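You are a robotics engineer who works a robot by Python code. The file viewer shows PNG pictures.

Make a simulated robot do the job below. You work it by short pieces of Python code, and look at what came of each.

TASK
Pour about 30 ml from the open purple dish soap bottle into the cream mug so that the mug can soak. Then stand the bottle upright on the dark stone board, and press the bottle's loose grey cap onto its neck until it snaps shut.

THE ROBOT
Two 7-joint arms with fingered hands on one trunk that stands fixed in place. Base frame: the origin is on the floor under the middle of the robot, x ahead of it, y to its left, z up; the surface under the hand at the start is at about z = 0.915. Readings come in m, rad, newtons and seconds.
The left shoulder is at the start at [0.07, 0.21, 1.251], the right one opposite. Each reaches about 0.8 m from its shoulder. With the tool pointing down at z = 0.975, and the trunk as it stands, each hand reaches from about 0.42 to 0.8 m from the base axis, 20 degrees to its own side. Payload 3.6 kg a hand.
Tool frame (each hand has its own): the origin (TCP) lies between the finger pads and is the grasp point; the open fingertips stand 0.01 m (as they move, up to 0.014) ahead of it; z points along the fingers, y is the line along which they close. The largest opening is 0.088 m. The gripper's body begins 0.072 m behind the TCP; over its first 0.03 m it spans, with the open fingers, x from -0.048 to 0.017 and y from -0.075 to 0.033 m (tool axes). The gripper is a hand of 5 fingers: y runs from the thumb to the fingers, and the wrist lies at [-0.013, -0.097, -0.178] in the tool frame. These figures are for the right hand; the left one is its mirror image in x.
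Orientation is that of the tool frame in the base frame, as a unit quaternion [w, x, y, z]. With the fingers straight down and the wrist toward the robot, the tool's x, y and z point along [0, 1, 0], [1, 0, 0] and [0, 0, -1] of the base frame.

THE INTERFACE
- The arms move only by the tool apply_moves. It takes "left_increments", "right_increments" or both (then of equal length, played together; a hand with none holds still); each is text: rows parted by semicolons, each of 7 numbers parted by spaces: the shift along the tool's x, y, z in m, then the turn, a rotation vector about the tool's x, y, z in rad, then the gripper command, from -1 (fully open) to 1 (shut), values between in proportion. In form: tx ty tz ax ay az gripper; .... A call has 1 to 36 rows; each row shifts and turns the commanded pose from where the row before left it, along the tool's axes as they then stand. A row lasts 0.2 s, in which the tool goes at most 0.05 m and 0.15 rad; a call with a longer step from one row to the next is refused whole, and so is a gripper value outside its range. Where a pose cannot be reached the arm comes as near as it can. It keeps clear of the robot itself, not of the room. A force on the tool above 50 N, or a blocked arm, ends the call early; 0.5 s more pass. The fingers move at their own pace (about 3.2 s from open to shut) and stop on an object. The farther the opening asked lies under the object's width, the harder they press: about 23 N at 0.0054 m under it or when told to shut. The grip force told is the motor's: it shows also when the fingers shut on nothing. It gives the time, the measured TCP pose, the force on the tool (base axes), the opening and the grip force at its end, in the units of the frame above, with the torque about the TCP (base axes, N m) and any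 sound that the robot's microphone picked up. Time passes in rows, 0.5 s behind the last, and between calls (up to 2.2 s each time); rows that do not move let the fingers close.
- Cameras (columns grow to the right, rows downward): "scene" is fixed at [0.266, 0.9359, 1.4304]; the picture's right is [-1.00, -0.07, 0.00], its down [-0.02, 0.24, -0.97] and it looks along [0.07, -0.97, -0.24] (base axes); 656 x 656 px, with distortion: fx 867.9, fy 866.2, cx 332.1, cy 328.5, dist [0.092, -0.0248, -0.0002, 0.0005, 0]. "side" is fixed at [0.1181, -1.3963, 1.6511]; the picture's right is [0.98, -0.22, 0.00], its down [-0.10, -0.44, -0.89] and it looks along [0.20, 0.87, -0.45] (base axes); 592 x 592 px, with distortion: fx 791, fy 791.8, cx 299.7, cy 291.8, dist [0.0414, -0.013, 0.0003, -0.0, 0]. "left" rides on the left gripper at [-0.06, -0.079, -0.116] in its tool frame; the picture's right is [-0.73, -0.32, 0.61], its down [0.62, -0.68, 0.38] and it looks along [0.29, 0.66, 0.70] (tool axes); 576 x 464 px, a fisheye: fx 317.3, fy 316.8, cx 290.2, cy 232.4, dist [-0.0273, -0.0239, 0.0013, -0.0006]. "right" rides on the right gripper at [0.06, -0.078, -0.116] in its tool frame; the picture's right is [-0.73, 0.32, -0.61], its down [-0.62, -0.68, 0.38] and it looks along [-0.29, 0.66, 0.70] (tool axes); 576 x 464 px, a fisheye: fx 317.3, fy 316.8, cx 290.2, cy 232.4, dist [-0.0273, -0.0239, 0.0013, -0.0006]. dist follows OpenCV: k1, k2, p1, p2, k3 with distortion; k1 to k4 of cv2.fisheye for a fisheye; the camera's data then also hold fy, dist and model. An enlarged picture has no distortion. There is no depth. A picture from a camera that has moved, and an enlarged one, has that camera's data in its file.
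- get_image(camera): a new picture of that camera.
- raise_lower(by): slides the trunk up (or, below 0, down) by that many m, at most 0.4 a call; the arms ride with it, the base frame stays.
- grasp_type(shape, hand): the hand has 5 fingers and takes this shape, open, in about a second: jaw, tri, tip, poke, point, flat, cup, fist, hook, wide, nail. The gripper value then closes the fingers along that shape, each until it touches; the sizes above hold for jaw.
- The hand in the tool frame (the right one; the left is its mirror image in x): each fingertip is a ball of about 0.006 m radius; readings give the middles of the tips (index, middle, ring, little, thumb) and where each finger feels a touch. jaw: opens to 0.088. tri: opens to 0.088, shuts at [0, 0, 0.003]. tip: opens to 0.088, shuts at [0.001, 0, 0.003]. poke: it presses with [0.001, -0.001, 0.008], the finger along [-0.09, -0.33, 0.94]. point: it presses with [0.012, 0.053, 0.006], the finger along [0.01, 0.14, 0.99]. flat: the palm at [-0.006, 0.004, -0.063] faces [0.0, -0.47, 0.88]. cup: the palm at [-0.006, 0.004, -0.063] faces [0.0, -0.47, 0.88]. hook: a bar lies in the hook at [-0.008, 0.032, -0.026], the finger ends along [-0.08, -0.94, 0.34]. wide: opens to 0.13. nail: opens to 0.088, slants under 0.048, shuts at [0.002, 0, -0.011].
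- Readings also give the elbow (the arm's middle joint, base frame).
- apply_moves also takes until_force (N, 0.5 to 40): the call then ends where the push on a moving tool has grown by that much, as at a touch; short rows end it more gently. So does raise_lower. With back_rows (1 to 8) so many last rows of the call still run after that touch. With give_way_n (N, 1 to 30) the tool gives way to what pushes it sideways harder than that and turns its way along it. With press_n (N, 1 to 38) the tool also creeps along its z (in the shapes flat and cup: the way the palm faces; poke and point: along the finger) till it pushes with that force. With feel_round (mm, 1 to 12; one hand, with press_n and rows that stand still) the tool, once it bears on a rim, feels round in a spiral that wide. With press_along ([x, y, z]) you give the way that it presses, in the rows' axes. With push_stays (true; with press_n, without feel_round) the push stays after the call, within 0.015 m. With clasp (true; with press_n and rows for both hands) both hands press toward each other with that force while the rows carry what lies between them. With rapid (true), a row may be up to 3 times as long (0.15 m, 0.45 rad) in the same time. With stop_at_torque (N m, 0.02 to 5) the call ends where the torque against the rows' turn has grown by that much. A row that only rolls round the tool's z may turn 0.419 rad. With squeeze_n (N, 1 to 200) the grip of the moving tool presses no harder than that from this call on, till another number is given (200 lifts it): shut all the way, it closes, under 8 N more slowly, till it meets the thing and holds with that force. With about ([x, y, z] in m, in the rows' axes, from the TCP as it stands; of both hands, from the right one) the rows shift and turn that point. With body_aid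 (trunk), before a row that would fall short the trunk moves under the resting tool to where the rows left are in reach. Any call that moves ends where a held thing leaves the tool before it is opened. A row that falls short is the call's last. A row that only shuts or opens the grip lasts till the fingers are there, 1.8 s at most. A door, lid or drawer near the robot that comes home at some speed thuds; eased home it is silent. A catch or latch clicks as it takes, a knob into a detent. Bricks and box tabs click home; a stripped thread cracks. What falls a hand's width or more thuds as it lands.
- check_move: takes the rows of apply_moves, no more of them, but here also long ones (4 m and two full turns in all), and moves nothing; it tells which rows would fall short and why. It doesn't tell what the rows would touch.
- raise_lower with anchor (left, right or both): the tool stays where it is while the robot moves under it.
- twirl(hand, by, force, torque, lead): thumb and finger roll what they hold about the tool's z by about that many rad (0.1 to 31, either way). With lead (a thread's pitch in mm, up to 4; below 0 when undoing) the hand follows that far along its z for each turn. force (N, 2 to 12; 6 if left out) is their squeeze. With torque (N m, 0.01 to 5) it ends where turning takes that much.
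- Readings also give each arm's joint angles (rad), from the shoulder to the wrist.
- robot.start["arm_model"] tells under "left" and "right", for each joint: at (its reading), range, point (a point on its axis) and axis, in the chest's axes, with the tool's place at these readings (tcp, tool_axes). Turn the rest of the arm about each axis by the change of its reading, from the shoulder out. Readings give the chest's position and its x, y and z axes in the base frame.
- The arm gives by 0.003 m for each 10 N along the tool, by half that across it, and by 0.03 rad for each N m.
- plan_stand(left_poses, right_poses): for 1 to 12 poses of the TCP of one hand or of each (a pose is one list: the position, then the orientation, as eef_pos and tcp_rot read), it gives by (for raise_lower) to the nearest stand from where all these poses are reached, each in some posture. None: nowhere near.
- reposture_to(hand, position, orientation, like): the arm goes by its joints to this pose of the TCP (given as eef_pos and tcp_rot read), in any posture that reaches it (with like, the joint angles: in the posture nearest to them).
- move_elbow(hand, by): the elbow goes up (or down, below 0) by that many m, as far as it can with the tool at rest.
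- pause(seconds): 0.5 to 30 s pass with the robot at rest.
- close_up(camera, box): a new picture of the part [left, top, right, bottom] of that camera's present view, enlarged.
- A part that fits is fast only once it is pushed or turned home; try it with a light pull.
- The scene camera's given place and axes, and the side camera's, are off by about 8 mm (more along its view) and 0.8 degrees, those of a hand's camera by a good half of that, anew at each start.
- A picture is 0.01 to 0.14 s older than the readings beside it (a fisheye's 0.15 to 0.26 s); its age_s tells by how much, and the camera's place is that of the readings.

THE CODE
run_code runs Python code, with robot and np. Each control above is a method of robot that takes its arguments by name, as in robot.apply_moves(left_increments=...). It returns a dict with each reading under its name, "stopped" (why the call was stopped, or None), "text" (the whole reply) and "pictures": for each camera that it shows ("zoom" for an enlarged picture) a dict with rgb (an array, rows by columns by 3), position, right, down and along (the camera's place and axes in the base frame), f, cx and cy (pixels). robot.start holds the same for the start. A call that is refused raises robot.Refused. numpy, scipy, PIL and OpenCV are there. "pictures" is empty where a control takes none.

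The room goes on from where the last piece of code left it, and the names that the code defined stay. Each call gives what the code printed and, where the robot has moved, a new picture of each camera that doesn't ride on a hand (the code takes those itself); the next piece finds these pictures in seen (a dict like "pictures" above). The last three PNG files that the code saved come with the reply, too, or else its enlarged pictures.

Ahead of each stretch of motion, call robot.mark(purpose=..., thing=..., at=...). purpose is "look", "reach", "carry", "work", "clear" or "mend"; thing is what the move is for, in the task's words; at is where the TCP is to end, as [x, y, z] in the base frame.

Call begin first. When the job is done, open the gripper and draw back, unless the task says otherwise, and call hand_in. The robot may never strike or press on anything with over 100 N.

Request:
begin()

```text
The code runs in /workdir/runs/start0.
t: 0.0
left_eef_pos: [0.4083, -0.042, 1.361]
left_tcp_rot: [-0.001, 0.707, 0.707, -0.001]
left_force: [-0.3, 0.7, 0.2]
left_wrist_torque: [-0.03, 0.0, 0.0]
left_opening: 0.0877
left_gripper_force: 0.0
left_shape: jaw
left_fingertips: [[-0.0051, 0.0484, 0.0015], [0.0096, 0.0498, 0.0036], [0.0228, 0.0502, 0.0], [0.0356, 0.0479, -0.0156], [0.0, -0.0494, 0.0005]]
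left_joint angles: [2.646, 0.222, -1.803, 1.67, -1.162, 1.41, -1.775]
left_elbow: [0.2184, 0.2528, 1.5174]
right_eef_pos: [0.3682, -0.4138, 1.3845]
right_tcp_rot: [-0.001, 0.707, 0.708, 0.001]
right_force: [0.3, -0.5, 0.3]
right_wrist_torque: [0.0, -0.02, 0.01]
right_opening: 0.0878
right_gripper_force: 0.1
right_shape: jaw
right_fingertips: [[0.0055, 0.0485, 0.0011], [-0.0089, 0.0506, 0.0029], [-0.0227, 0.0494, 0.0004], [-0.0364, 0.0474, -0.0158], [0.0002, -0.0508, 0.0011]]
right_joint angles: [0.473, 2.377, -0.08, 1.749, 2.353, -1.215, 0.07]
right_elbow: [-0.0035, -0.4237, 1.458]
trunk travel left (down, up): [-0.786, 0.154]
chest position: [0.0019, -0.0019, 1.2505]
chest axes: [[1.0, 0.0002, -0.0014], [-0.0002, 1.0, 0.0014], [0.0014, -0.0014, 1.0]]
at 0 s; pictures: scene, side
```

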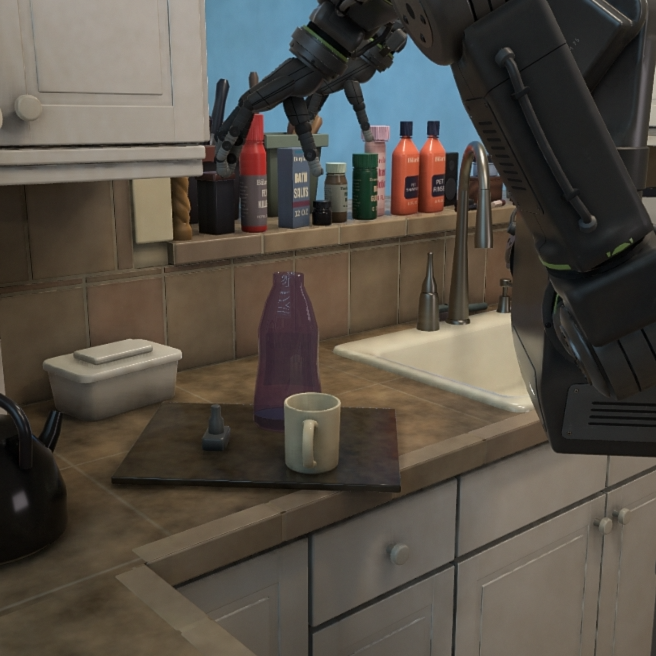

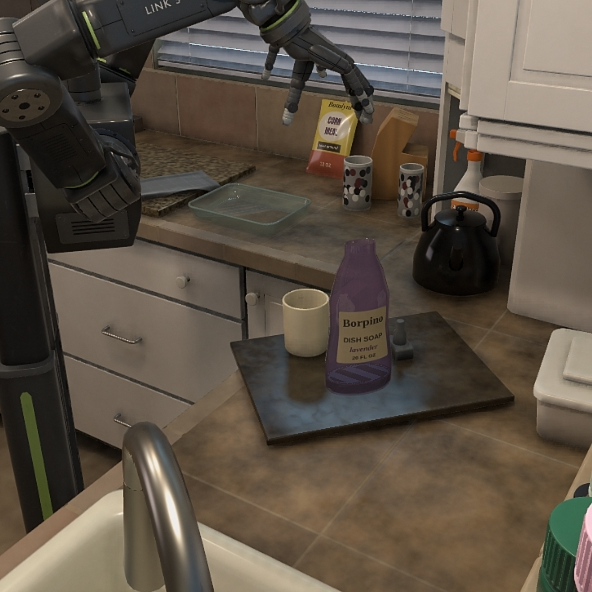

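```python
import numpy as np, cv2
from PIL import Image
print(robot.start.keys())
for k,v in robot.start['pictures'].items():
    print(k,{a:(b if a!='rgb' else b.shape) for a,b in v.items()})
print(robot.start['arm_model'])
z1=robot.close_up(camera='scene',box=[180,255,410,485])
z2=robot.close_up(camera='side',box=[260,225,440,405])
for z in (z1,z2):
    print(z['text']); print({a:(b if a!='rgb' else b.shape) for a,b in z['pictures']['zoom'].items()})
```

```text
dict_keys(['stopped', 'text', 't', 'left_eef_pos', 'left_tcp_rot', 'left_force', 'left_wrist_torque', 'left_opening', 'left_gripper_force', 'left_shape', 'left_fingertips', 'left_joint angles', 'left_elbow', 'right_eef_pos', 'right_tcp_rot', 'right_force', 'right_wrist_torque', 'right_opening', 'right_gripper_force', 'right_shape', 'right_fingertips', 'right_joint angles', 'right_elbow', 'trunk travel left (down, up)', 'chest position', 'chest axes', 'pictures', 'arm_model'])
scene {'position': array([0.266 , 0.9359, 1.4304]), 'right': array([-0.9976, -0.0685,  0.    ]), 'down': array([-0.0167,  0.2426, -0.97  ]), 'along': array([ 0.0665, -0.9677, -0.2432]), 'f': 867.9, 'cx': 332.1, 'cy': 328.5, 'fy': 866.2, 'dist': array([ 0.092 , -0.0248, -0.0002,  0.0005,  0.    ]), 'model': 'radial', 'age_s': 0.054, 'rgb': (656, 656, 3)}
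right {'position': array([ 0.29  , -0.3554,  1.5013]), 'right': array([ 0.3228, -0.7269,  0.6062]), 'down': array([-0.6811, -0.6231, -0.3845]), 'along': array([ 0.6573, -0.2888, -0.6962]), 'f': 317.3, 'cx': 290.2, 'cy': 232.4, 'fy': 316.8, 'dist': array([-0.0273, -0.0239,  0.0013, -0.0006]), 'model': 'fisheye', 'age_s': 0.232, 'rgb': (464, 576, 3)}
left {'position': array([ 0.3309, -0.1022,  1.4758]), 'right': array([-0.3225, -0.7256, -0.6078]), 'down': array([-0.6825,  0.6232, -0.3819]), 'along': array([ 0.6559,  0.2917, -0.6963]), 'f': 317.3, 'cx': 290.2, 'cy': 232.4, 'fy': 316.8, 'dist': array([-0.0273, -0.0239,  0.0013, -0.0006]), 'model': 'fisheye', 'age_s': 0.237, 'rgb': (464, 576, 3)}
side {'position': array([ 0.1181, -1.3963,  1.6511]), 'right': array([ 0.9757, -0.219 ,  0.    ]), 'down': array([-0.0986, -0.4394, -0.8928]), 'along': array([ 0.1955,  0.8712, -0.4504]), 'f': 791.0, 'cx': 299.7, 'cy': 291.8, 'fy': 791.8, 'dist': array([ 0.0414, -0.013 ,  0.0003, -0.    ,  0.    ]), 'model': 'radial', 'age_s': 0.048, 'rgb': (592, 592, 3)}
{'left': {'at': [2.6454, 0.22148, -1.80205, 1.67011, -1.16309, 1.41005, -1.77465], 'range': [[-1.15192, 2.96706], [-0.40143, 2.56563], [-2.56563, 2.56563], [0.03491, 2.51327], [-2.86234, 2.86234], [-1.41372, 1.41372], [-3.00197, 3.00197]], 'point': [[0.0682, 0.1441, 0.0], [0.0682, 0.212, -0.0001], [0.1109, 0.2323, 0.0789], [0.2192, 0.2521, 0.2656], [0.2573, 0.1657, 0.2902], [0.308, -0.0258, 0.2893], [0.3411, -0.0259, 0.2454]], 'axis': [[0.0, -1.0, 0.0014], [-0.8801, 0.0007, 0.4748], [-0.4632, -0.2208, -0.8583], [0.8327, 0.223, -0.5068], [-0.2559, 0.9667, 0.0049], [0.781, 0.2037, 0.5904], [-0.6033, 0.0018, 0.7975]], 'slides': [False, False, False, False, False, False, False], 'tcp': [0.4052, -0.0388, 0.1116], 'tool_axes': [[0.0, 1.0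, -0.0022], [1.0, 0.0, 0.0019], [0.0019, -0.0022, -1.0]]}, 'right': {'at': [0.47368, 2.37766, -0.08063, 1.74899, 2.35201, -1.21457, 0.06964], 'range': [[-1.15192, 2.96706], [-0.40143, 2.56563], [-2.56563, 2.56563], [0.03491, 2.51327], [-2.86234, 2.86234], [-1.41372, 1.41372], [-3.00197, 3.00197]], 'point': [[0.0682, -0.1406, 0.0004], [0.0682, -0.2086, 0.0005], [0.0378, -0.2721, 0.0597], [-0.0065, -0.4222, 0.2096], [0.0778, -0.4361, 0.2568], [0.2671, -0.4231, 0.3135], [0.3003, -0.4232, 0.2696]], 'axis': [[0.0, -1.0, 0.0014], [-0.8893, -0.0006, -0.4574], [-0.3303, -0.6909, 0.6431], [-0.2438, 0.7207, 0.649], [0.9559, 0.0658, 0.2861], [0.0556, -0.9975, 0.0436], [0.6035, -0.0012, -0.7973]], 'slides': [False, False, False, False, False, False, False], 'tcp': [0.3643, -0.4108, 0.1358], 'tool_axes': [[-0.0001, 1.0, -0.0015], [1.0, 0.0001, 0.0021], [0.0021, -0.0015, -1.0]]}}
2.85 times; it has an f, cx and cy of its own
{'position': array([0.266 , 0.9359, 1.4304]), 'right': array([-0.9976, -0.0685,  0.    ]), 'down': array([-0.0167,  0.2426, -0.97  ]), 'along': array([ 0.0665, -0.9677, -0.2432]), 'f': 2475.8, 'cx': 433.3, 'cy': 209.8, 'age_s': 0.054, 'rgb': (656, 656, 3)}
3.29 times; it has an f, cx and cy of its own
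{'position': array([ 0.1181, -1.3963,  1.6511]), 'right': array([ 0.9757, -0.219 ,  0.    ]), 'down': array([-0.0986, -0.4394, -0.8928]), 'along': array([ 0.1955,  0.8712, -0.4504]), 'f': 2604.2, 'cx': 130.6, 'cy': 219.8, 'age_s': 0.048, 'rgb': (592, 592, 3)}
at 0 s; pictures: 002_zoom.png, 003_zoom.png
```

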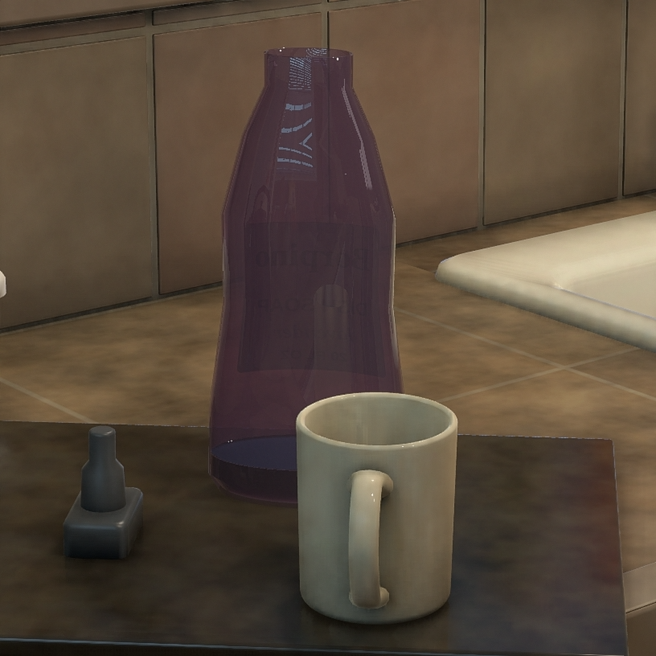

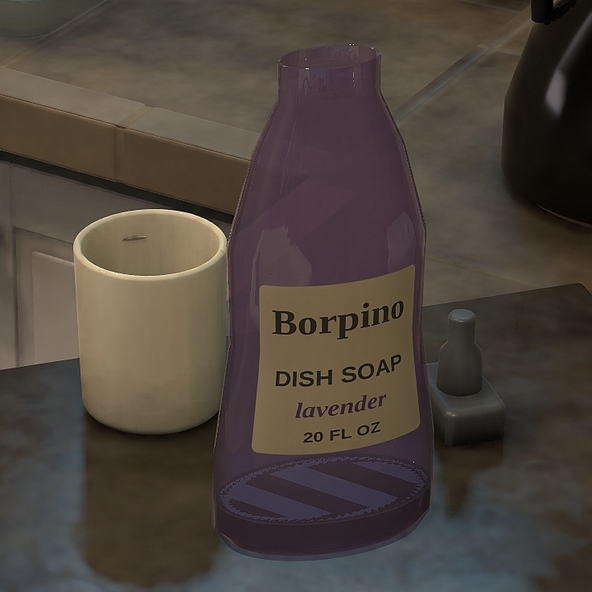

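```python
Z={}
Z['s1']=z1['pictures']['zoom'];Z['d1']=z2['pictures']['zoom']
P0=robot.start['pictures']
Image.fromarray(P0['left']['rgb']).resize((1152,928),Image.LANCZOS).save('l0.png')
Image.fromarray(P0['right']['rgb']).resize((1152,928),Image.LANCZOS).save('r0.png')
```

```text
at 0 s; pictures: l0.png, r0.png
```

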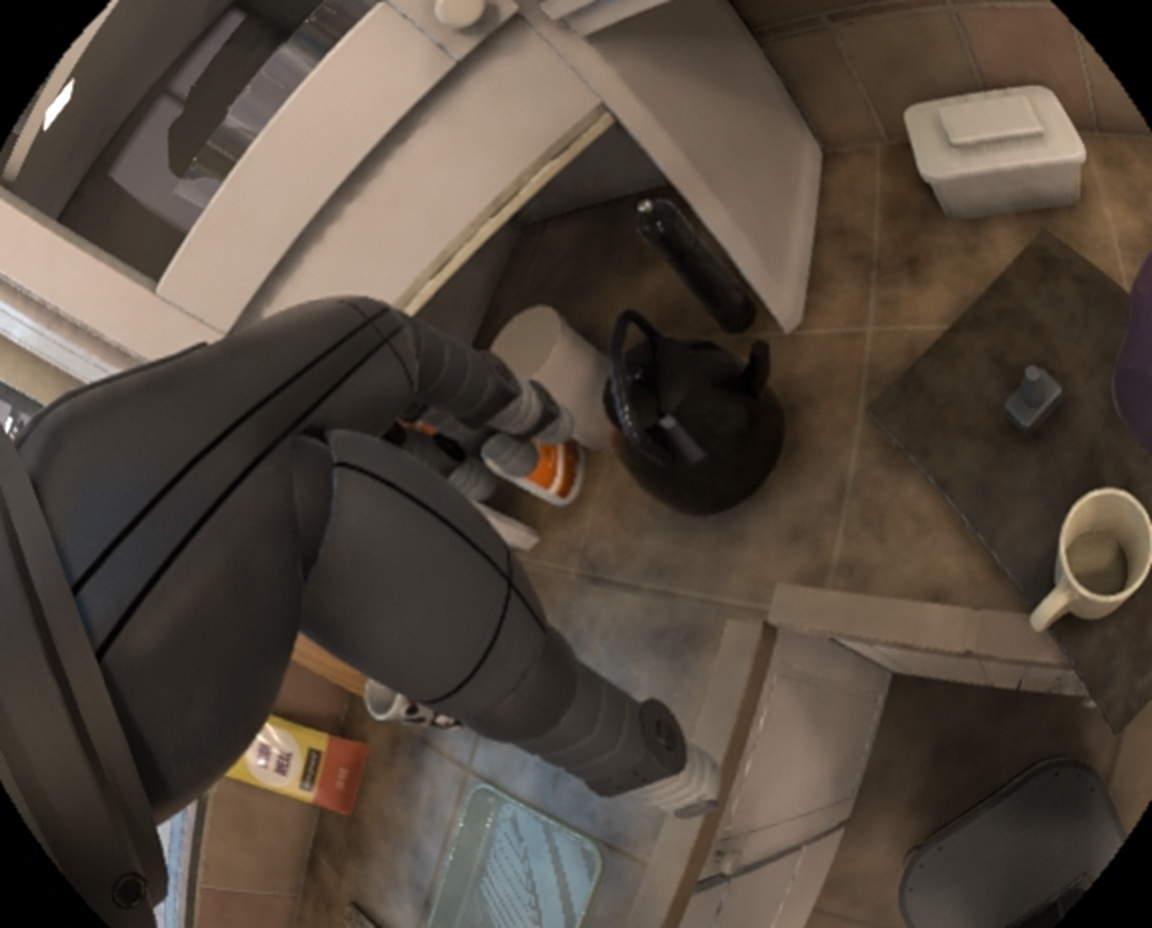

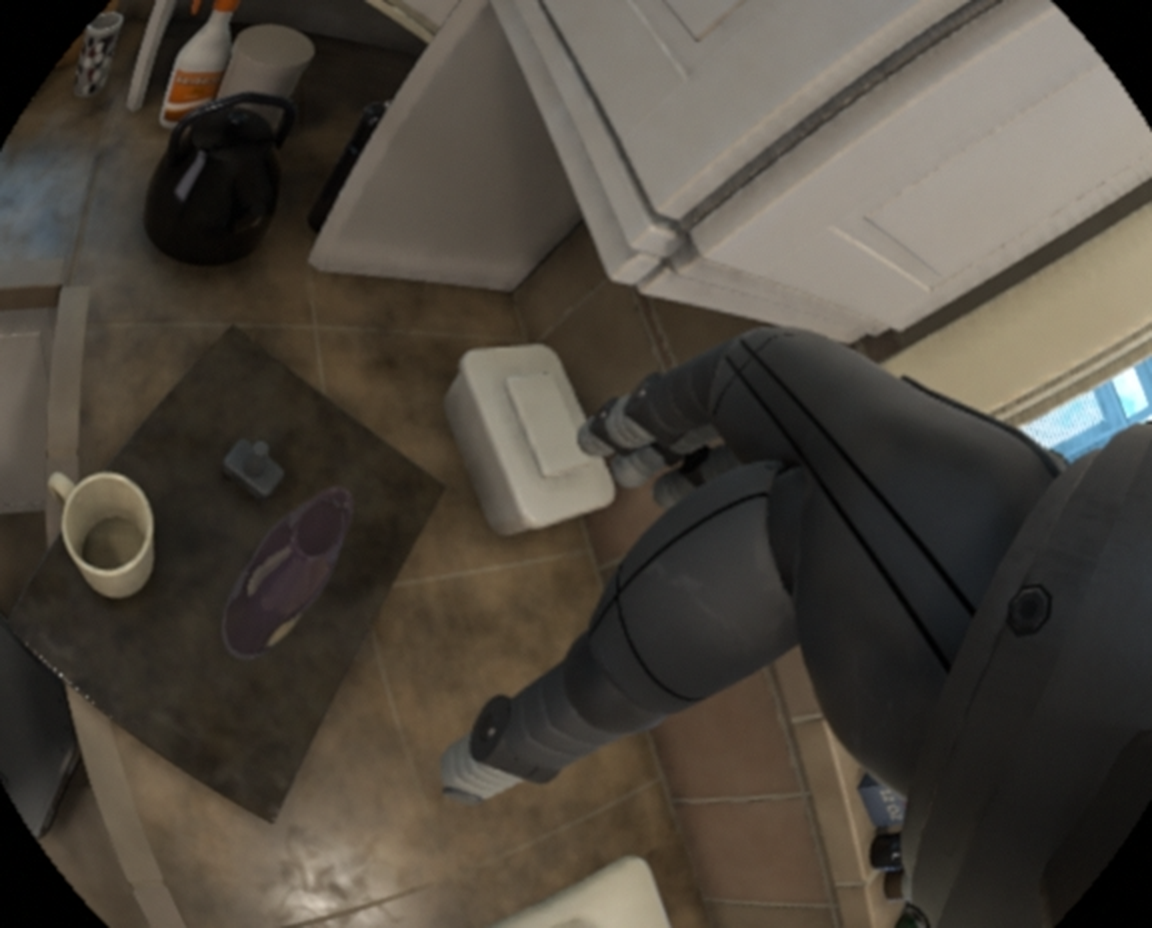

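```python
def zoom(cam,box,name=None):
    r=robot.close_up(camera=cam,box=box); p=r['pictures']['zoom']
    if name: Z[name]=p
    print(name,r['text'],{a:(b if a!='rgb' else b.shape) for a,b in p.items()})
    return p
zoom('right',[90,210,190,335],'r1')
zoom('scene',[195,395,255,455],'s_cap')
zoom('side',[372,310,430,368],'d_cap');
```

```text
r1 3.72 times; it has an f, cx and cy of its own {'position': array([ 0.29  , -0.3554,  1.5013]), 'right': array([ 0.3228, -0.7269,  0.6062]), 'down': array([-0.6811, -0.6231, -0.3845]), 'along': array([ 0.6573, -0.2888, -0.6962]), 'f': 1181.7, 'cx': 946.7, 'cy': 98.5, 'age_s': 0.232, 'rgb': (576, 576, 3)}
s_cap 10.94 times; it has an f, cx and cy of its own {'position': array([0.266 , 0.9359, 1.4304]), 'right': array([-0.9976, -0.0685,  0.    ]), 'down': array([-0.0167,  0.2426, -0.97  ]), 'along': array([ 0.0665, -0.9677, -0.2432]), 'f': 9490.9, 'cx': 1495.9, 'cy': -726.5, 'age_s': 0.054, 'rgb': (656, 656, 3)}
d_cap 10.22 times; it has an f, cx and cy of its own {'position': array([ 0.1181, -1.3963,  1.6511]), 'right': array([ 0.9757, -0.219 ,  0.    ]), 'down': array([-0.0986, -0.4394, -0.8928]), 'along': array([ 0.1955,  0.8712, -0.4504]), 'f': 8083.3, 'cx': -738.4, 'cy': -185.5, 'age_s': 0.048, 'rgb': (592, 592, 3)}
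at 0 s; pictures: 004_zoom.png, 005_zoom.png, 006_zoom.png
```

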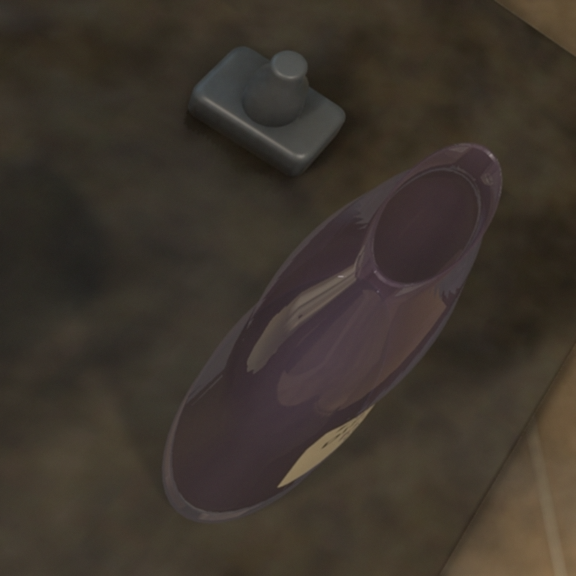

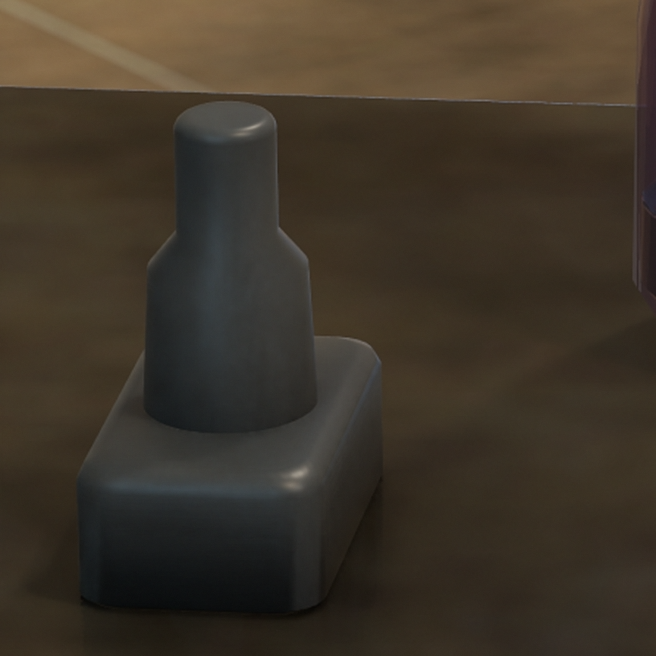

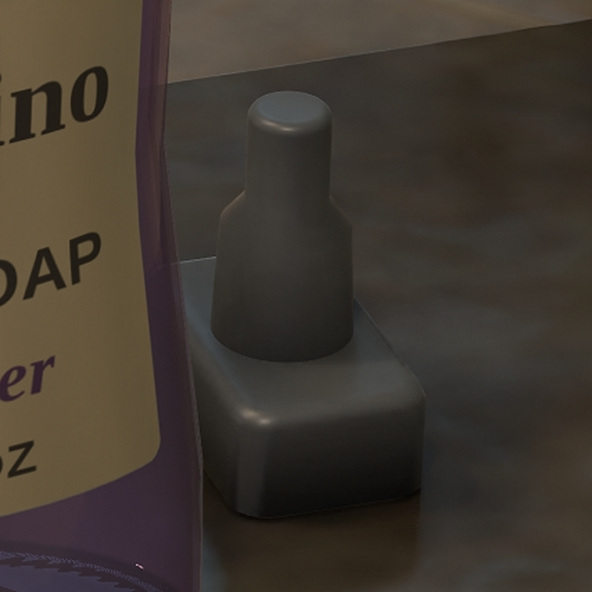

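```python
zoom('scene',[258,255,318,315],'s_neck')
zoom('side',[335,228,387,280],'d_neck')
zoom('right',[10,220,100,310],'r_mug');
```

```text
s_neck 10.92 times; it has an f, cx and cy of its own {'position': array([0.266 , 0.9359, 1.4304]), 'right': array([-0.9976, -0.0685,  0.    ]), 'down': array([-0.0167,  0.2426, -0.97  ]), 'along': array([ 0.0665, -0.9677, -0.2432]), 'f': 9478.2, 'cx': 809.4, 'cy': 803.7, 'age_s': 0.054, 'rgb': (656, 656, 3)}
d_neck 11.40 times; it has an f, cx and cy of its own {'position': array([ 0.1181, -1.3963,  1.6511]), 'right': array([ 0.9757, -0.219 ,  0.    ]), 'down': array([-0.0986, -0.4394, -0.8928]), 'along': array([ 0.1955,  0.8712, -0.4504]), 'f': 9020.9, 'cx': -402.8, 'cy': 726.5, 'age_s': 0.048, 'rgb': (592, 592, 3)}
r_mug 2.68 times; it has an f, cx and cy of its own {'position': array([ 0.29  , -0.3554,  1.5013]), 'right': array([ 0.3228, -0.7269,  0.6062]), 'down': array([-0.6811, -0.6231, -0.3845]), 'along': array([ 0.6573, -0.2888, -0.6962]), 'f': 848.8, 'cx': 1166.2, 'cy': 150.7, 'age_s': 0.232, 'rgb': (576, 576, 3)}
at 0 s; pictures: 007_zoom.png, 008_zoom.png, 009_zoom.png
```

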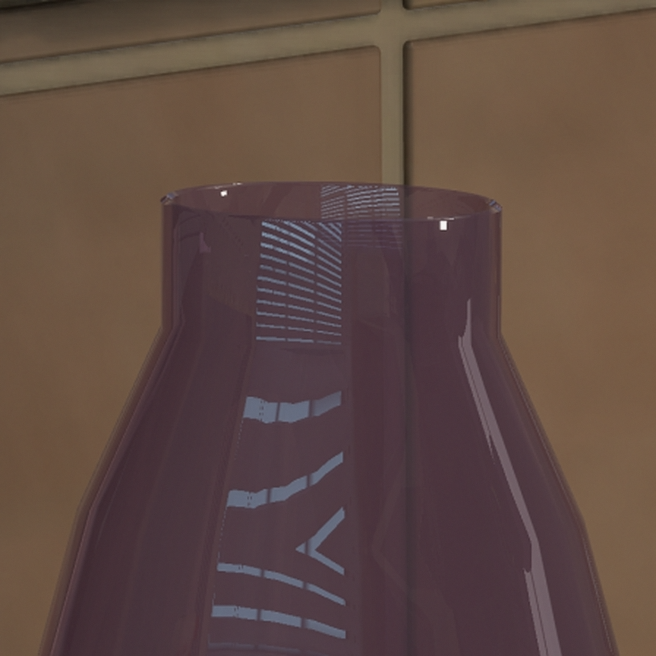

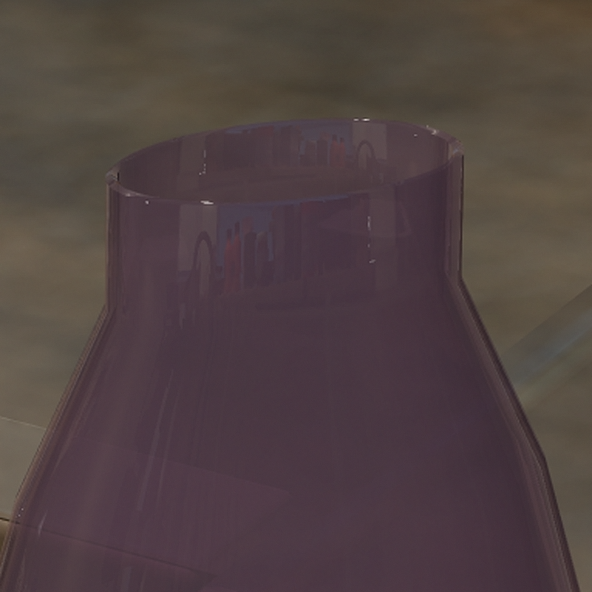

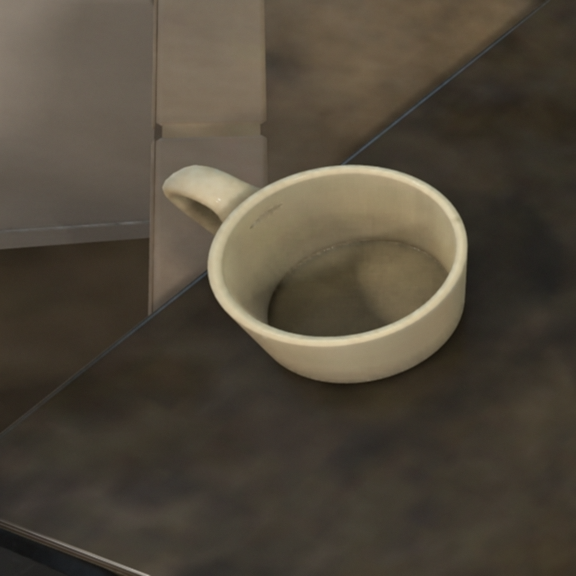

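```python
zoom('scene',[245,380,345,480],'s_mug')
zoom('side',[320,330,400,410],'d_bot')
zoom('left',[476,160,576,330],'l1');
```

```text
s_mug 6.56 times; it has an f, cx and cy of its own {'position': array([0.266 , 0.9359, 1.4304]), 'right': array([-0.9976, -0.0685,  0.    ]), 'down': array([-0.0167,  0.2426, -0.97  ]), 'along': array([ 0.0665, -0.9677, -0.2432]), 'f': 5697.6, 'cx': 571.3, 'cy': -338.1, 'age_s': 0.054, 'rgb': (656, 656, 3)}
d_bot 7.40 times; it has an f, cx and cy of its own {'position': array([ 0.1181, -1.3963,  1.6511]), 'right': array([ 0.9757, -0.219 ,  0.    ]), 'down': array([-0.0986, -0.4394, -0.8928]), 'along': array([ 0.1955,  0.8712, -0.4504]), 'f': 5854.8, 'cx': -150.0, 'cy': -281.9, 'age_s': 0.048, 'rgb': (592, 592, 3)}
l1 2.09 times; it has an f, cx and cy of its own {'position': array([ 0.3309, -0.1022,  1.4758]), 'right': array([-0.3225, -0.7256, -0.6078]), 'down': array([-0.6825,  0.6232, -0.3819]), 'along': array([ 0.6559,  0.2917, -0.6963]), 'f': 661.9, 'cx': -426.1, 'cy': 239.9, 'age_s': 0.237, 'rgb': (576, 576, 3)}
at 0 s; pictures: 010_zoom.png, 011_zoom.png, 012_zoom.png
```

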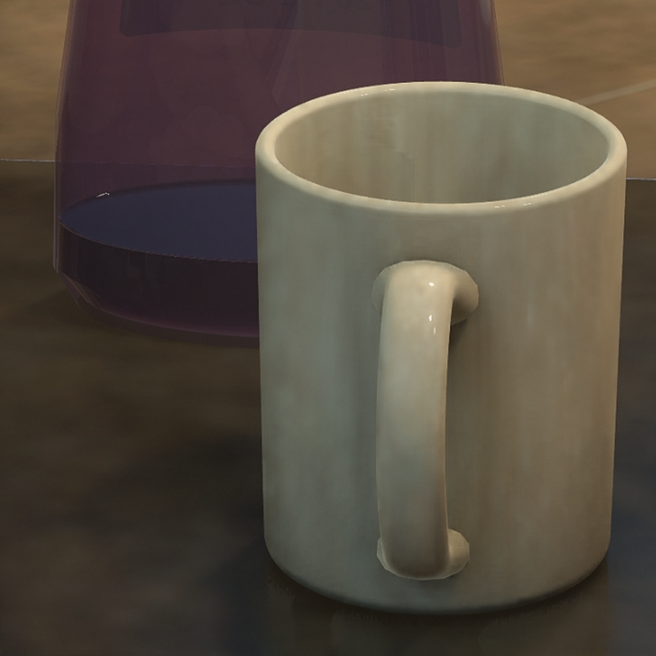

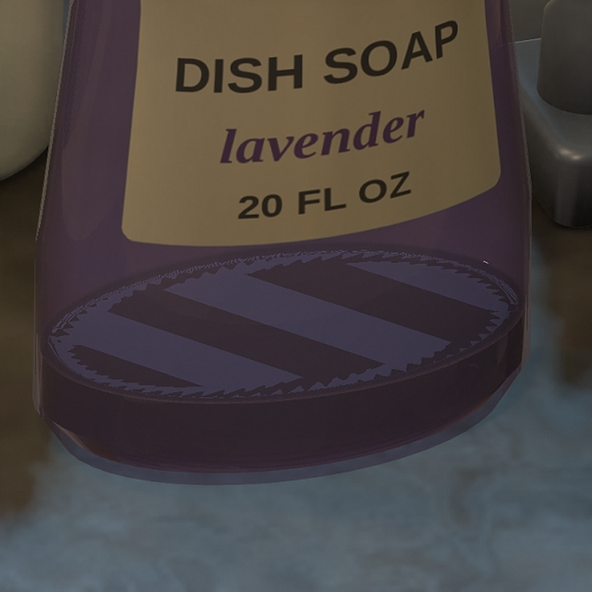

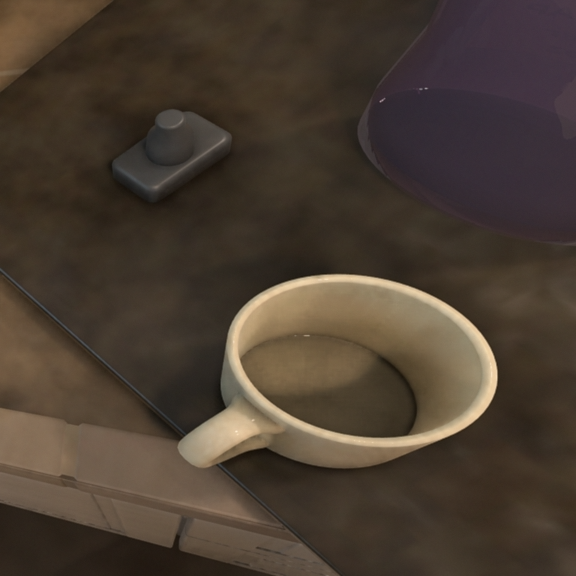

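```python
from scipy.spatial.transform import Rotation as Rot
from scipy.optimize import least_squares
np.set_printoptions(precision=4,suppress=True,linewidth=150)
def camR(p): 
    R=np.array([p['right'],p['down'],p['along']]).T
    u,s,vt=np.linalg.svd(R); return u@vt
def Kmat(p): return np.array([[p['f'],0,p['cx']],[0,p.get('fy',p['f']),p['cy']],[0,0,1.]])
def undist(p,uv):
    uv=np.array(uv,float).reshape(-1,1,2); m=p.get('model')
    if m=='fisheye': x=cv2.fisheye.undistortPoints(uv,Kmat(p),np.array(p['dist'],float))
    elif m=='radial': x=cv2.undistortPoints(uv,Kmat(p),np.array(p['dist'],float))
    else: x=(uv-[p['cx'],p['cy']])/p['f']
    x=x.reshape(-1,2); d=np.c_[x,np.ones(len(x))]; return d/np.linalg.norm(d,axis=1)[:,None]
def projc(p,Xc):
    Xc=np.array(Xc,float).reshape(-1,3); m=p.get('model')
    if m=='fisheye': return cv2.fisheye.projectPoints(Xc.reshape(-1,1,3),np.zeros(3),np.zeros(3),Kmat(p),np.array(p['dist'],float))[0].reshape(-1,2)
    if m=='radial': return cv2.projectPoints(Xc,np.zeros(3),np.zeros(3),Kmat(p),np.array(p['dist'],float))[0].reshape(-1,2)
    return Xc[:,:2]/Xc[:,2:]*p['f']+[p['cx'],p['cy']]
def proj(p,X): return projc(p,(np.array(X,float).reshape(-1,3)-p['position'])@camR(p))
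def ray(p,uv): return np.array(p['position']),camR(p)@undist(p,uv)[0]
def tri(obs):
    A=np.zeros((3,3));b=np.zeros(3);rs=[]
    for p,uv in obs:
        o,d=ray(p,uv);M=np.eye(3)-np.outer(d,d);A+=M;b+=M@o;rs.append((o,M))
    X=np.linalg.solve(A,b); return X,np.array([np.linalg.norm(M@(X-o)) for o,M in rs])
def onz(p,uv,z):
    o,d=ray(p,uv); return o+d*(z-o[2])/d[2]
print('cap tip',tri([(Z['s_cap'],(225,121)),(Z['d_cap'],(289,110)),(Z['r1'],(289,64)),(Z['l1'],(169.5,118))]))
print('neck',tri([(Z['s_neck'],(332,202)),(Z['d_neck'],(286,161))]))
print('mug rim',tri([(Z['s_mug'],(441,146)),(Z['d1'],(152,244)),(Z['r_mug'],(338,253)),(Z['l1'],(360,358))]))
# board corners
S,D,L,Rr=P0['scene'],P0['side'],P0['left'],P0['right']
print(tri([(S,(112,479)),(D,(437,312)),(L,(435,205)),(Rr,(116,162.5))]))
print(tri([(S,(163,402)),(D,(515,397)),(L,(521.5,115)),(Rr,(222.5,243.5))]))
print(tri([(S,(395,409)),(D,(267,439)),(Rr,(136.5,411))]))
print(tri([(S,(401,486)),(D,(230,342)),(L,(558,367))]))
zoom('scene',[100,385,200,500],'s_b1');zoom('scene',[330,395,430,500],'s_b2');zoom('side',[220,300,525,460],'d_b');
```

```text
cap tip (array([ 0.5318, -0.2923,  1.0026]), array([0.0072, 0.0087, 0.0023, 0.0033]))
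neck (array([ 0.4305, -0.378 ,  1.1913]), array([0.0079, 0.0079]))
mug rim (array([ 0.3805, -0.236 ,  1.0323]), array([0.0077, 0.0101, 0.0022, 0.0054]))
(array([ 0.6505, -0.1687,  0.9373]), array([0.0059, 0.0111, 0.0072, 0.0034]))
(array([ 0.6608, -0.4622,  0.9451]), array([0.0075, 0.0107, 0.0044, 0.0056]))
(array([ 0.2689, -0.4744,  0.938 ]), array([0.0138, 0.0076, 0.0064]))
(array([ 0.2546, -0.1815,  0.9325]), array([0.0089, 0.0101, 0.0042]))
s_b1 5.72 times; it has an f, cx and cy of its own {'position': array([0.266 , 0.9359, 1.4304]), 'right': array([-0.9976, -0.0685,  0.    ]), 'down': array([-0.0167,  0.2426, -0.97  ]), 'along': array([ 0.0665, -0.9677, -0.2432]), 'f': 4965.4, 'cx': 1363.8, 'cy': -322.1, 'age_s': 0.054, 'rgb': (656, 656, 3)}
s_b2 6.26 times; it has an f, cx and cy of its own {'position': array([0.266 , 0.9359, 1.4304]), 'right': array([-0.9976, -0.0685,  0.    ]), 'down': array([-0.0167,  0.2426, -0.97  ]), 'along': array([ 0.0665, -0.9677, -0.2432]), 'f': 5434.8, 'cx': 28.4, 'cy': -416.6, 'age_s': 0.054, 'rgb': (656, 656, 3)}
d_b 1.95 times; it has an f, cx and cy of its own {'position': array([ 0.1181, -1.3963,  1.6511]), 'right': array([ 0.9757, -0.219 ,  0.    ]), 'down': array([-0.0986, -0.4394, -0.8928]), 'along': array([ 0.1955,  0.8712, -0.4504]), 'f': 1539.3, 'cx': 154.9, 'cy': 124.9, 'age_s': 0.048, 'rgb': (592, 592, 3)}
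at 0 s; pictures: 013_zoom.png, 014_zoom.png, 015_zoom.png
```

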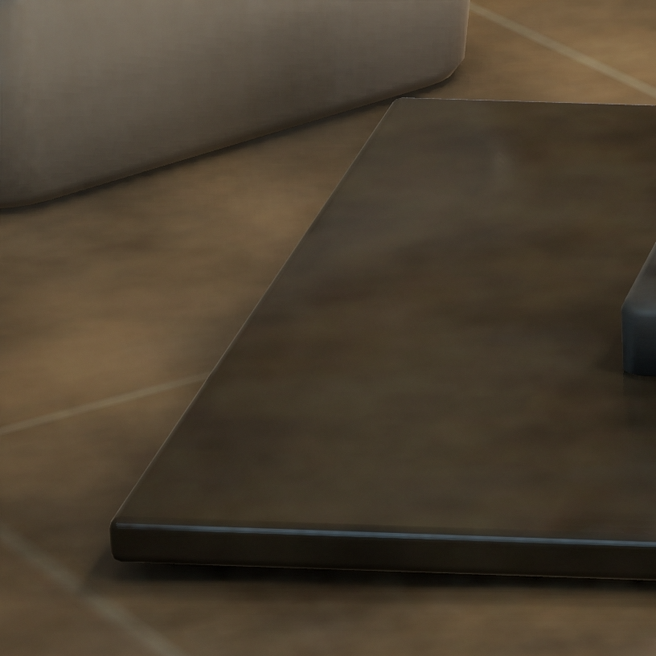

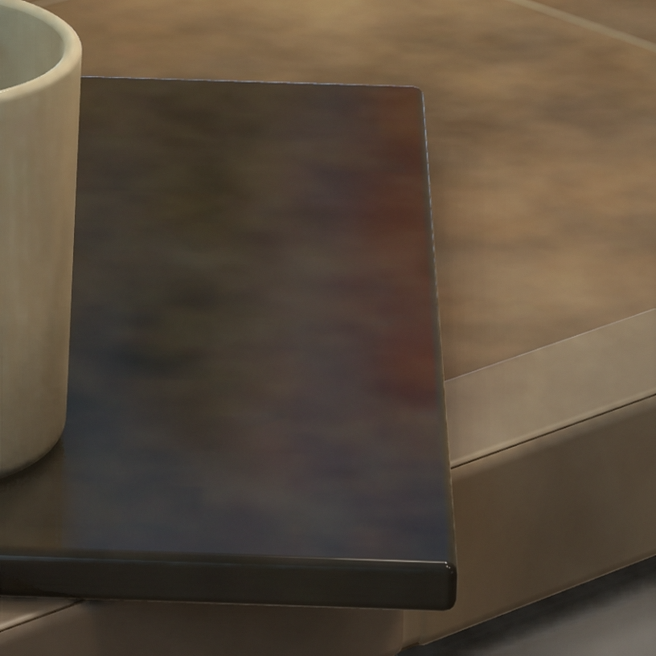

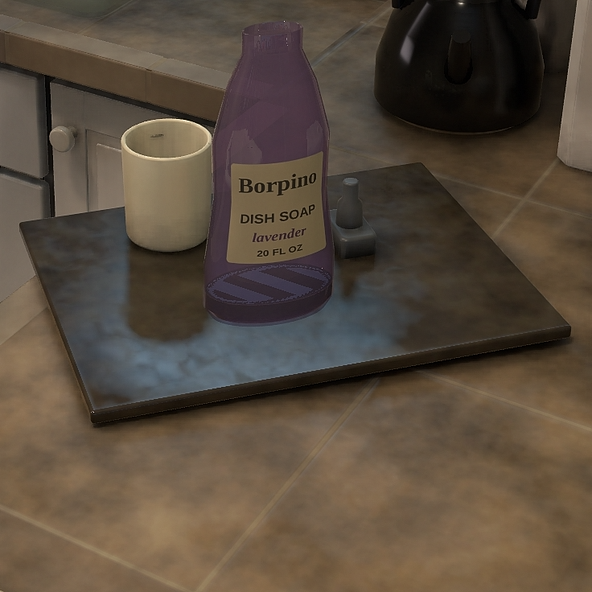

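```python
def q2R(q): return Rot.from_quat([q[1],q[2],q[3],q[0]]).as_matrix()
def R2q(R):
    q=Rot.from_matrix(R).as_quat(); return np.array([q[3],q[0],q[1],q[2]])
def tips(r,h): return np.array(r[h+'_eef_pos'])+np.array(r[h+'_fingertips'])@q2R(r[h+'_tcp_rot']).T
st=robot.start
def draw(p,pts,name,rad=None,scale=1,lines=None,gamma=1.0):
    im=p['rgb'].copy()
    if gamma!=1: im=(255*(im/255.)**gamma).astype(np.uint8)
    if scale!=1: im=cv2.resize(im,None,fx=scale,fy=scale,interpolation=cv2.INTER_CUBIC)
    if pts is not None:
      for X in np.array(pts).reshape(-1,3):
        uv=(proj(p,X)[0]+.5)*scale-.5
        r=2 if rad is None else rad*p['f']/np.linalg.norm(X-p['position'])*scale
        cv2.circle(im,tuple(int(round(a*8)) for a in uv),int(r*8),(0,255,0),1,cv2.LINE_AA,3)
    for ln in (lines or []):
        uv=(proj(p,ln)+.5)*scale-.5
        cv2.polylines(im,[np.round(uv*8).astype(np.int32)],False,(255,255,0),1,cv2.LINE_AA,3)
    if name: Image.fromarray(im).save(name)
    return im
T=np.r_[tips(st,'left'),tips(st,'right')]
print(proj(S,T),proj(D,T))
zoom('scene',[200,60,400,200],'s_h');zoom('side',[250,30,390,140],'d_h')
draw(Z['s_h'],T,'a.png',0.006,2,gamma=.7);draw(Z['d_h'],T,'b.png',0.006,2,gamma=.7);
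```

```text
[[222.9751 175.3384]
 [219.2798 178.2039]
 [216.4505 175.7641]
 [215.652  161.8831]
 [309.0725 175.1369]
 [293.7363 142.2476]
 [293.418  143.1435]
 [295.1517 141.186 ]
 [297.2613 130.21  ]
 [359.3186 142.2936]] [[319.8779  80.2771]
 [318.6111  79.7128]
 [317.0639  76.0598]
 [314.1882  65.6047]
 [263.7062  81.5589]
 [356.8536 120.3951]
 [361.5013 124.506 ]
 [363.7769 125.4188]
 [365.9146 115.5679]
 [283.5384 125.8963]]
s_h 3.29 times; it has an f, cx and cy of its own {'position': array([0.266 , 0.9359, 1.4304]), 'right': array([-0.9976, -0.0685,  0.    ]), 'down': array([-0.0167,  0.2426, -0.97  ]), 'along': array([ 0.0665, -0.9677, -0.2432]), 'f': 2856.9, 'cx': 433.0, 'cy': 978.0, 'age_s': 0.054, 'rgb': (656, 656, 3)}
d_h 4.24 times; it has an f, cx and cy of its own {'position': array([ 0.1181, -1.3963,  1.6511]), 'right': array([ 0.9757, -0.219 ,  0.    ]), 'down': array([-0.0986, -0.4394, -0.8928]), 'along': array([ 0.1955,  0.8712, -0.4504]), 'f': 3350.0, 'cx': 210.1, 'cy': 1167.9, 'age_s': 0.048, 'rgb': (592, 592, 3)}
at 0 s; pictures: a.png, b.png
```

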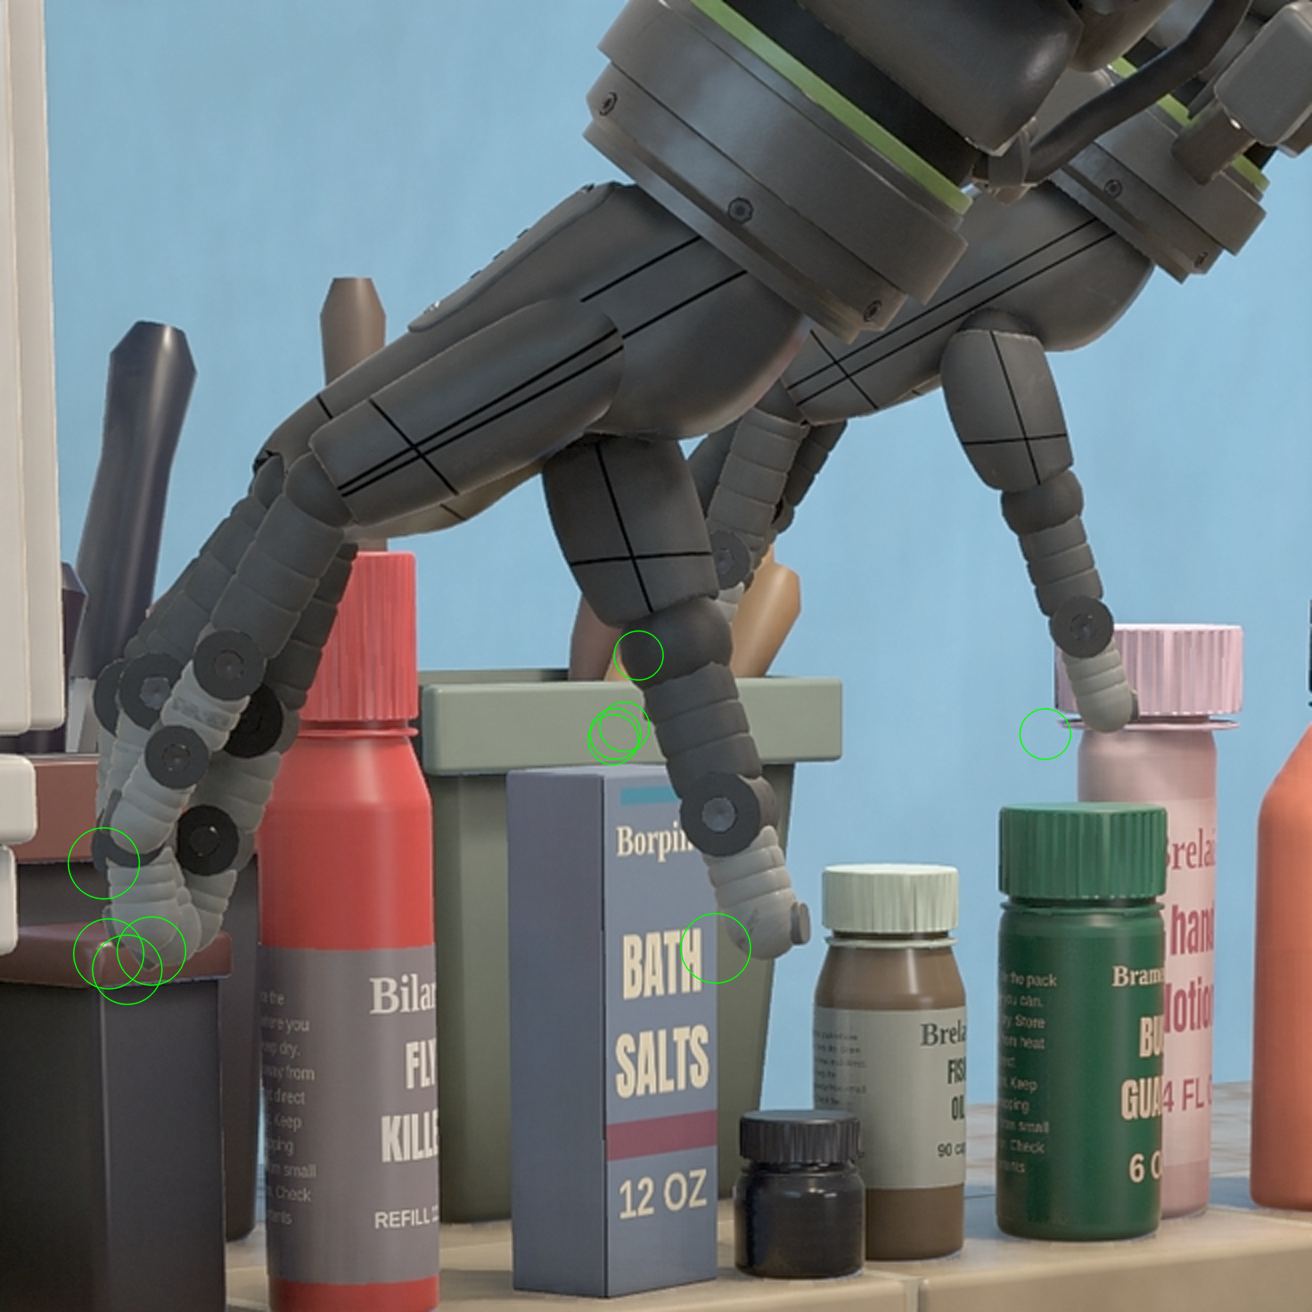

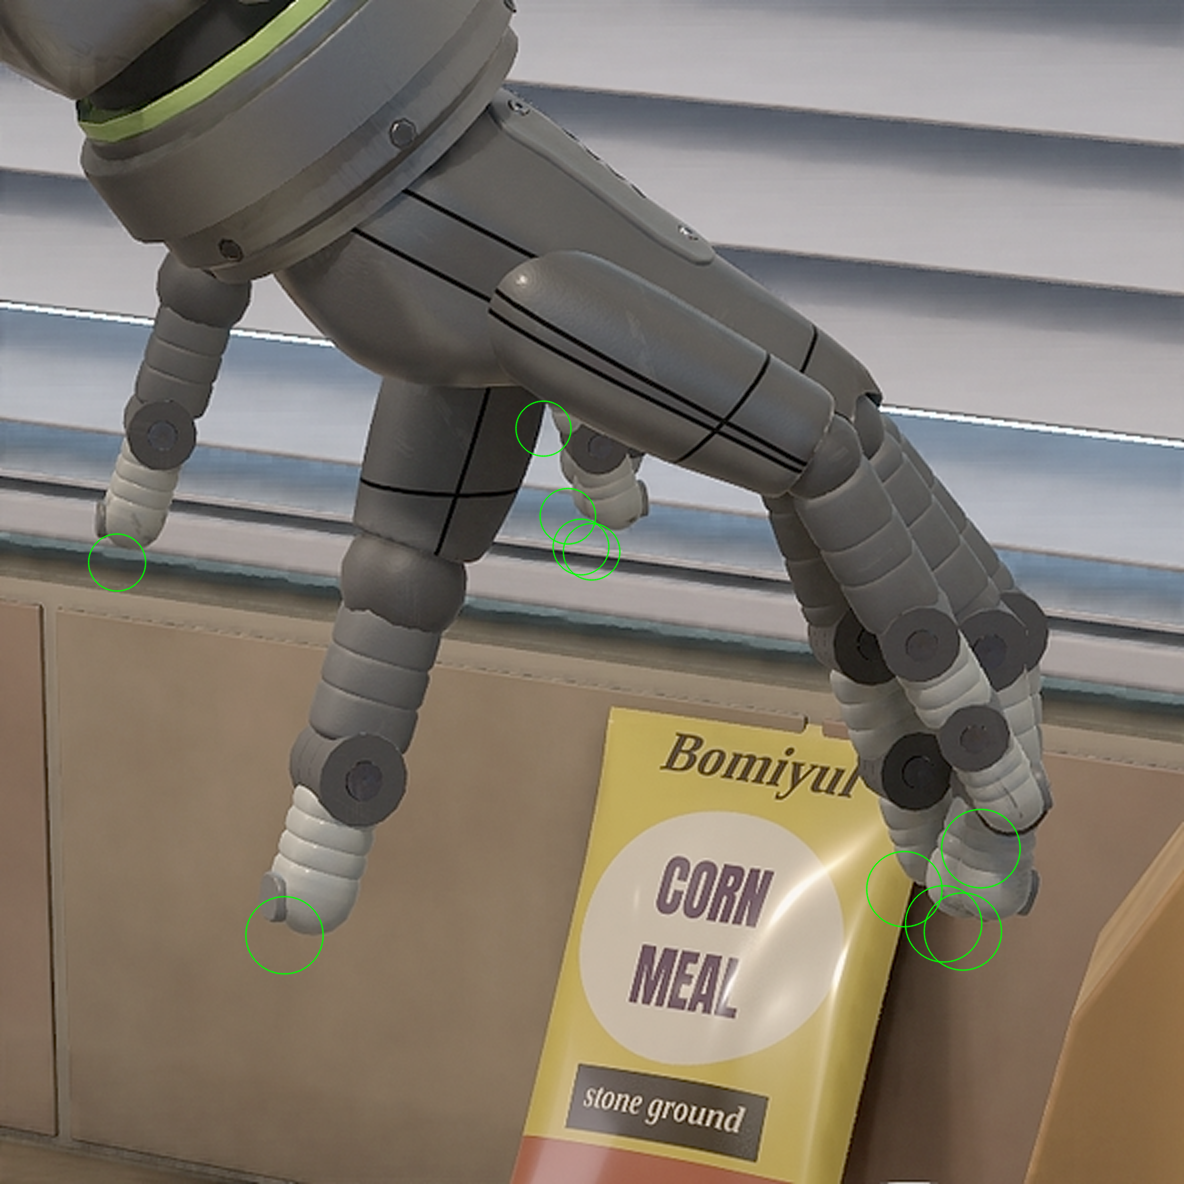

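```python
zoom('right',[200,180,340,420],'r_h');zoom('left',[230,180,380,420],'l_h')
draw(Z['r_h'],tips(st,'right'),'a.png',0.006,2,gamma=.7);draw(Z['l_h'],tips(st,'left'),'b.png',0.006,2,gamma=.7);
zoom('right',[90,140,240,430],'r_b');draw(Z['r_b'],None,'c.png',scale=2,gamma=.6);
```

```text
r_h 2.06 times; it has an f, cx and cy of its own {'position': array([ 0.29  , -0.3554,  1.5013]), 'right': array([ 0.3228, -0.7269,  0.6062]), 'down': array([-0.6811, -0.6231, -0.3845]), 'along': array([ 0.6573, -0.2888, -0.6962]), 'f': 652.1, 'cx': 339.3, 'cy': 111.9, 'age_s': 0.232, 'rgb': (576, 576, 3)}
l_h 2.06 times; it has an f, cx and cy of its own {'position': array([ 0.3309, -0.1022,  1.4758]), 'right': array([-0.3225, -0.7256, -0.6078]), 'down': array([-0.6825,  0.6232, -0.3819]), 'along': array([ 0.6559,  0.2917, -0.6963]), 'f': 652.1, 'cx': 249.6, 'cy': 111.9, 'age_s': 0.237, 'rgb': (576, 576, 3)}
r_b 1.40 times; it has an f, cx and cy of its own {'position': array([ 0.29  , -0.3554,  1.5013]), 'right': array([ 0.3228, -0.7269,  0.6062]), 'down': array([-0.6811, -0.6231, -0.3845]), 'along': array([ 0.6573, -0.2888, -0.6962]), 'f': 445.8, 'cx': 533.9, 'cy': 160.4, 'age_s': 0.232, 'rgb': (576, 576, 3)}
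at 0 s; pictures: a.png, b.png, c.png
```

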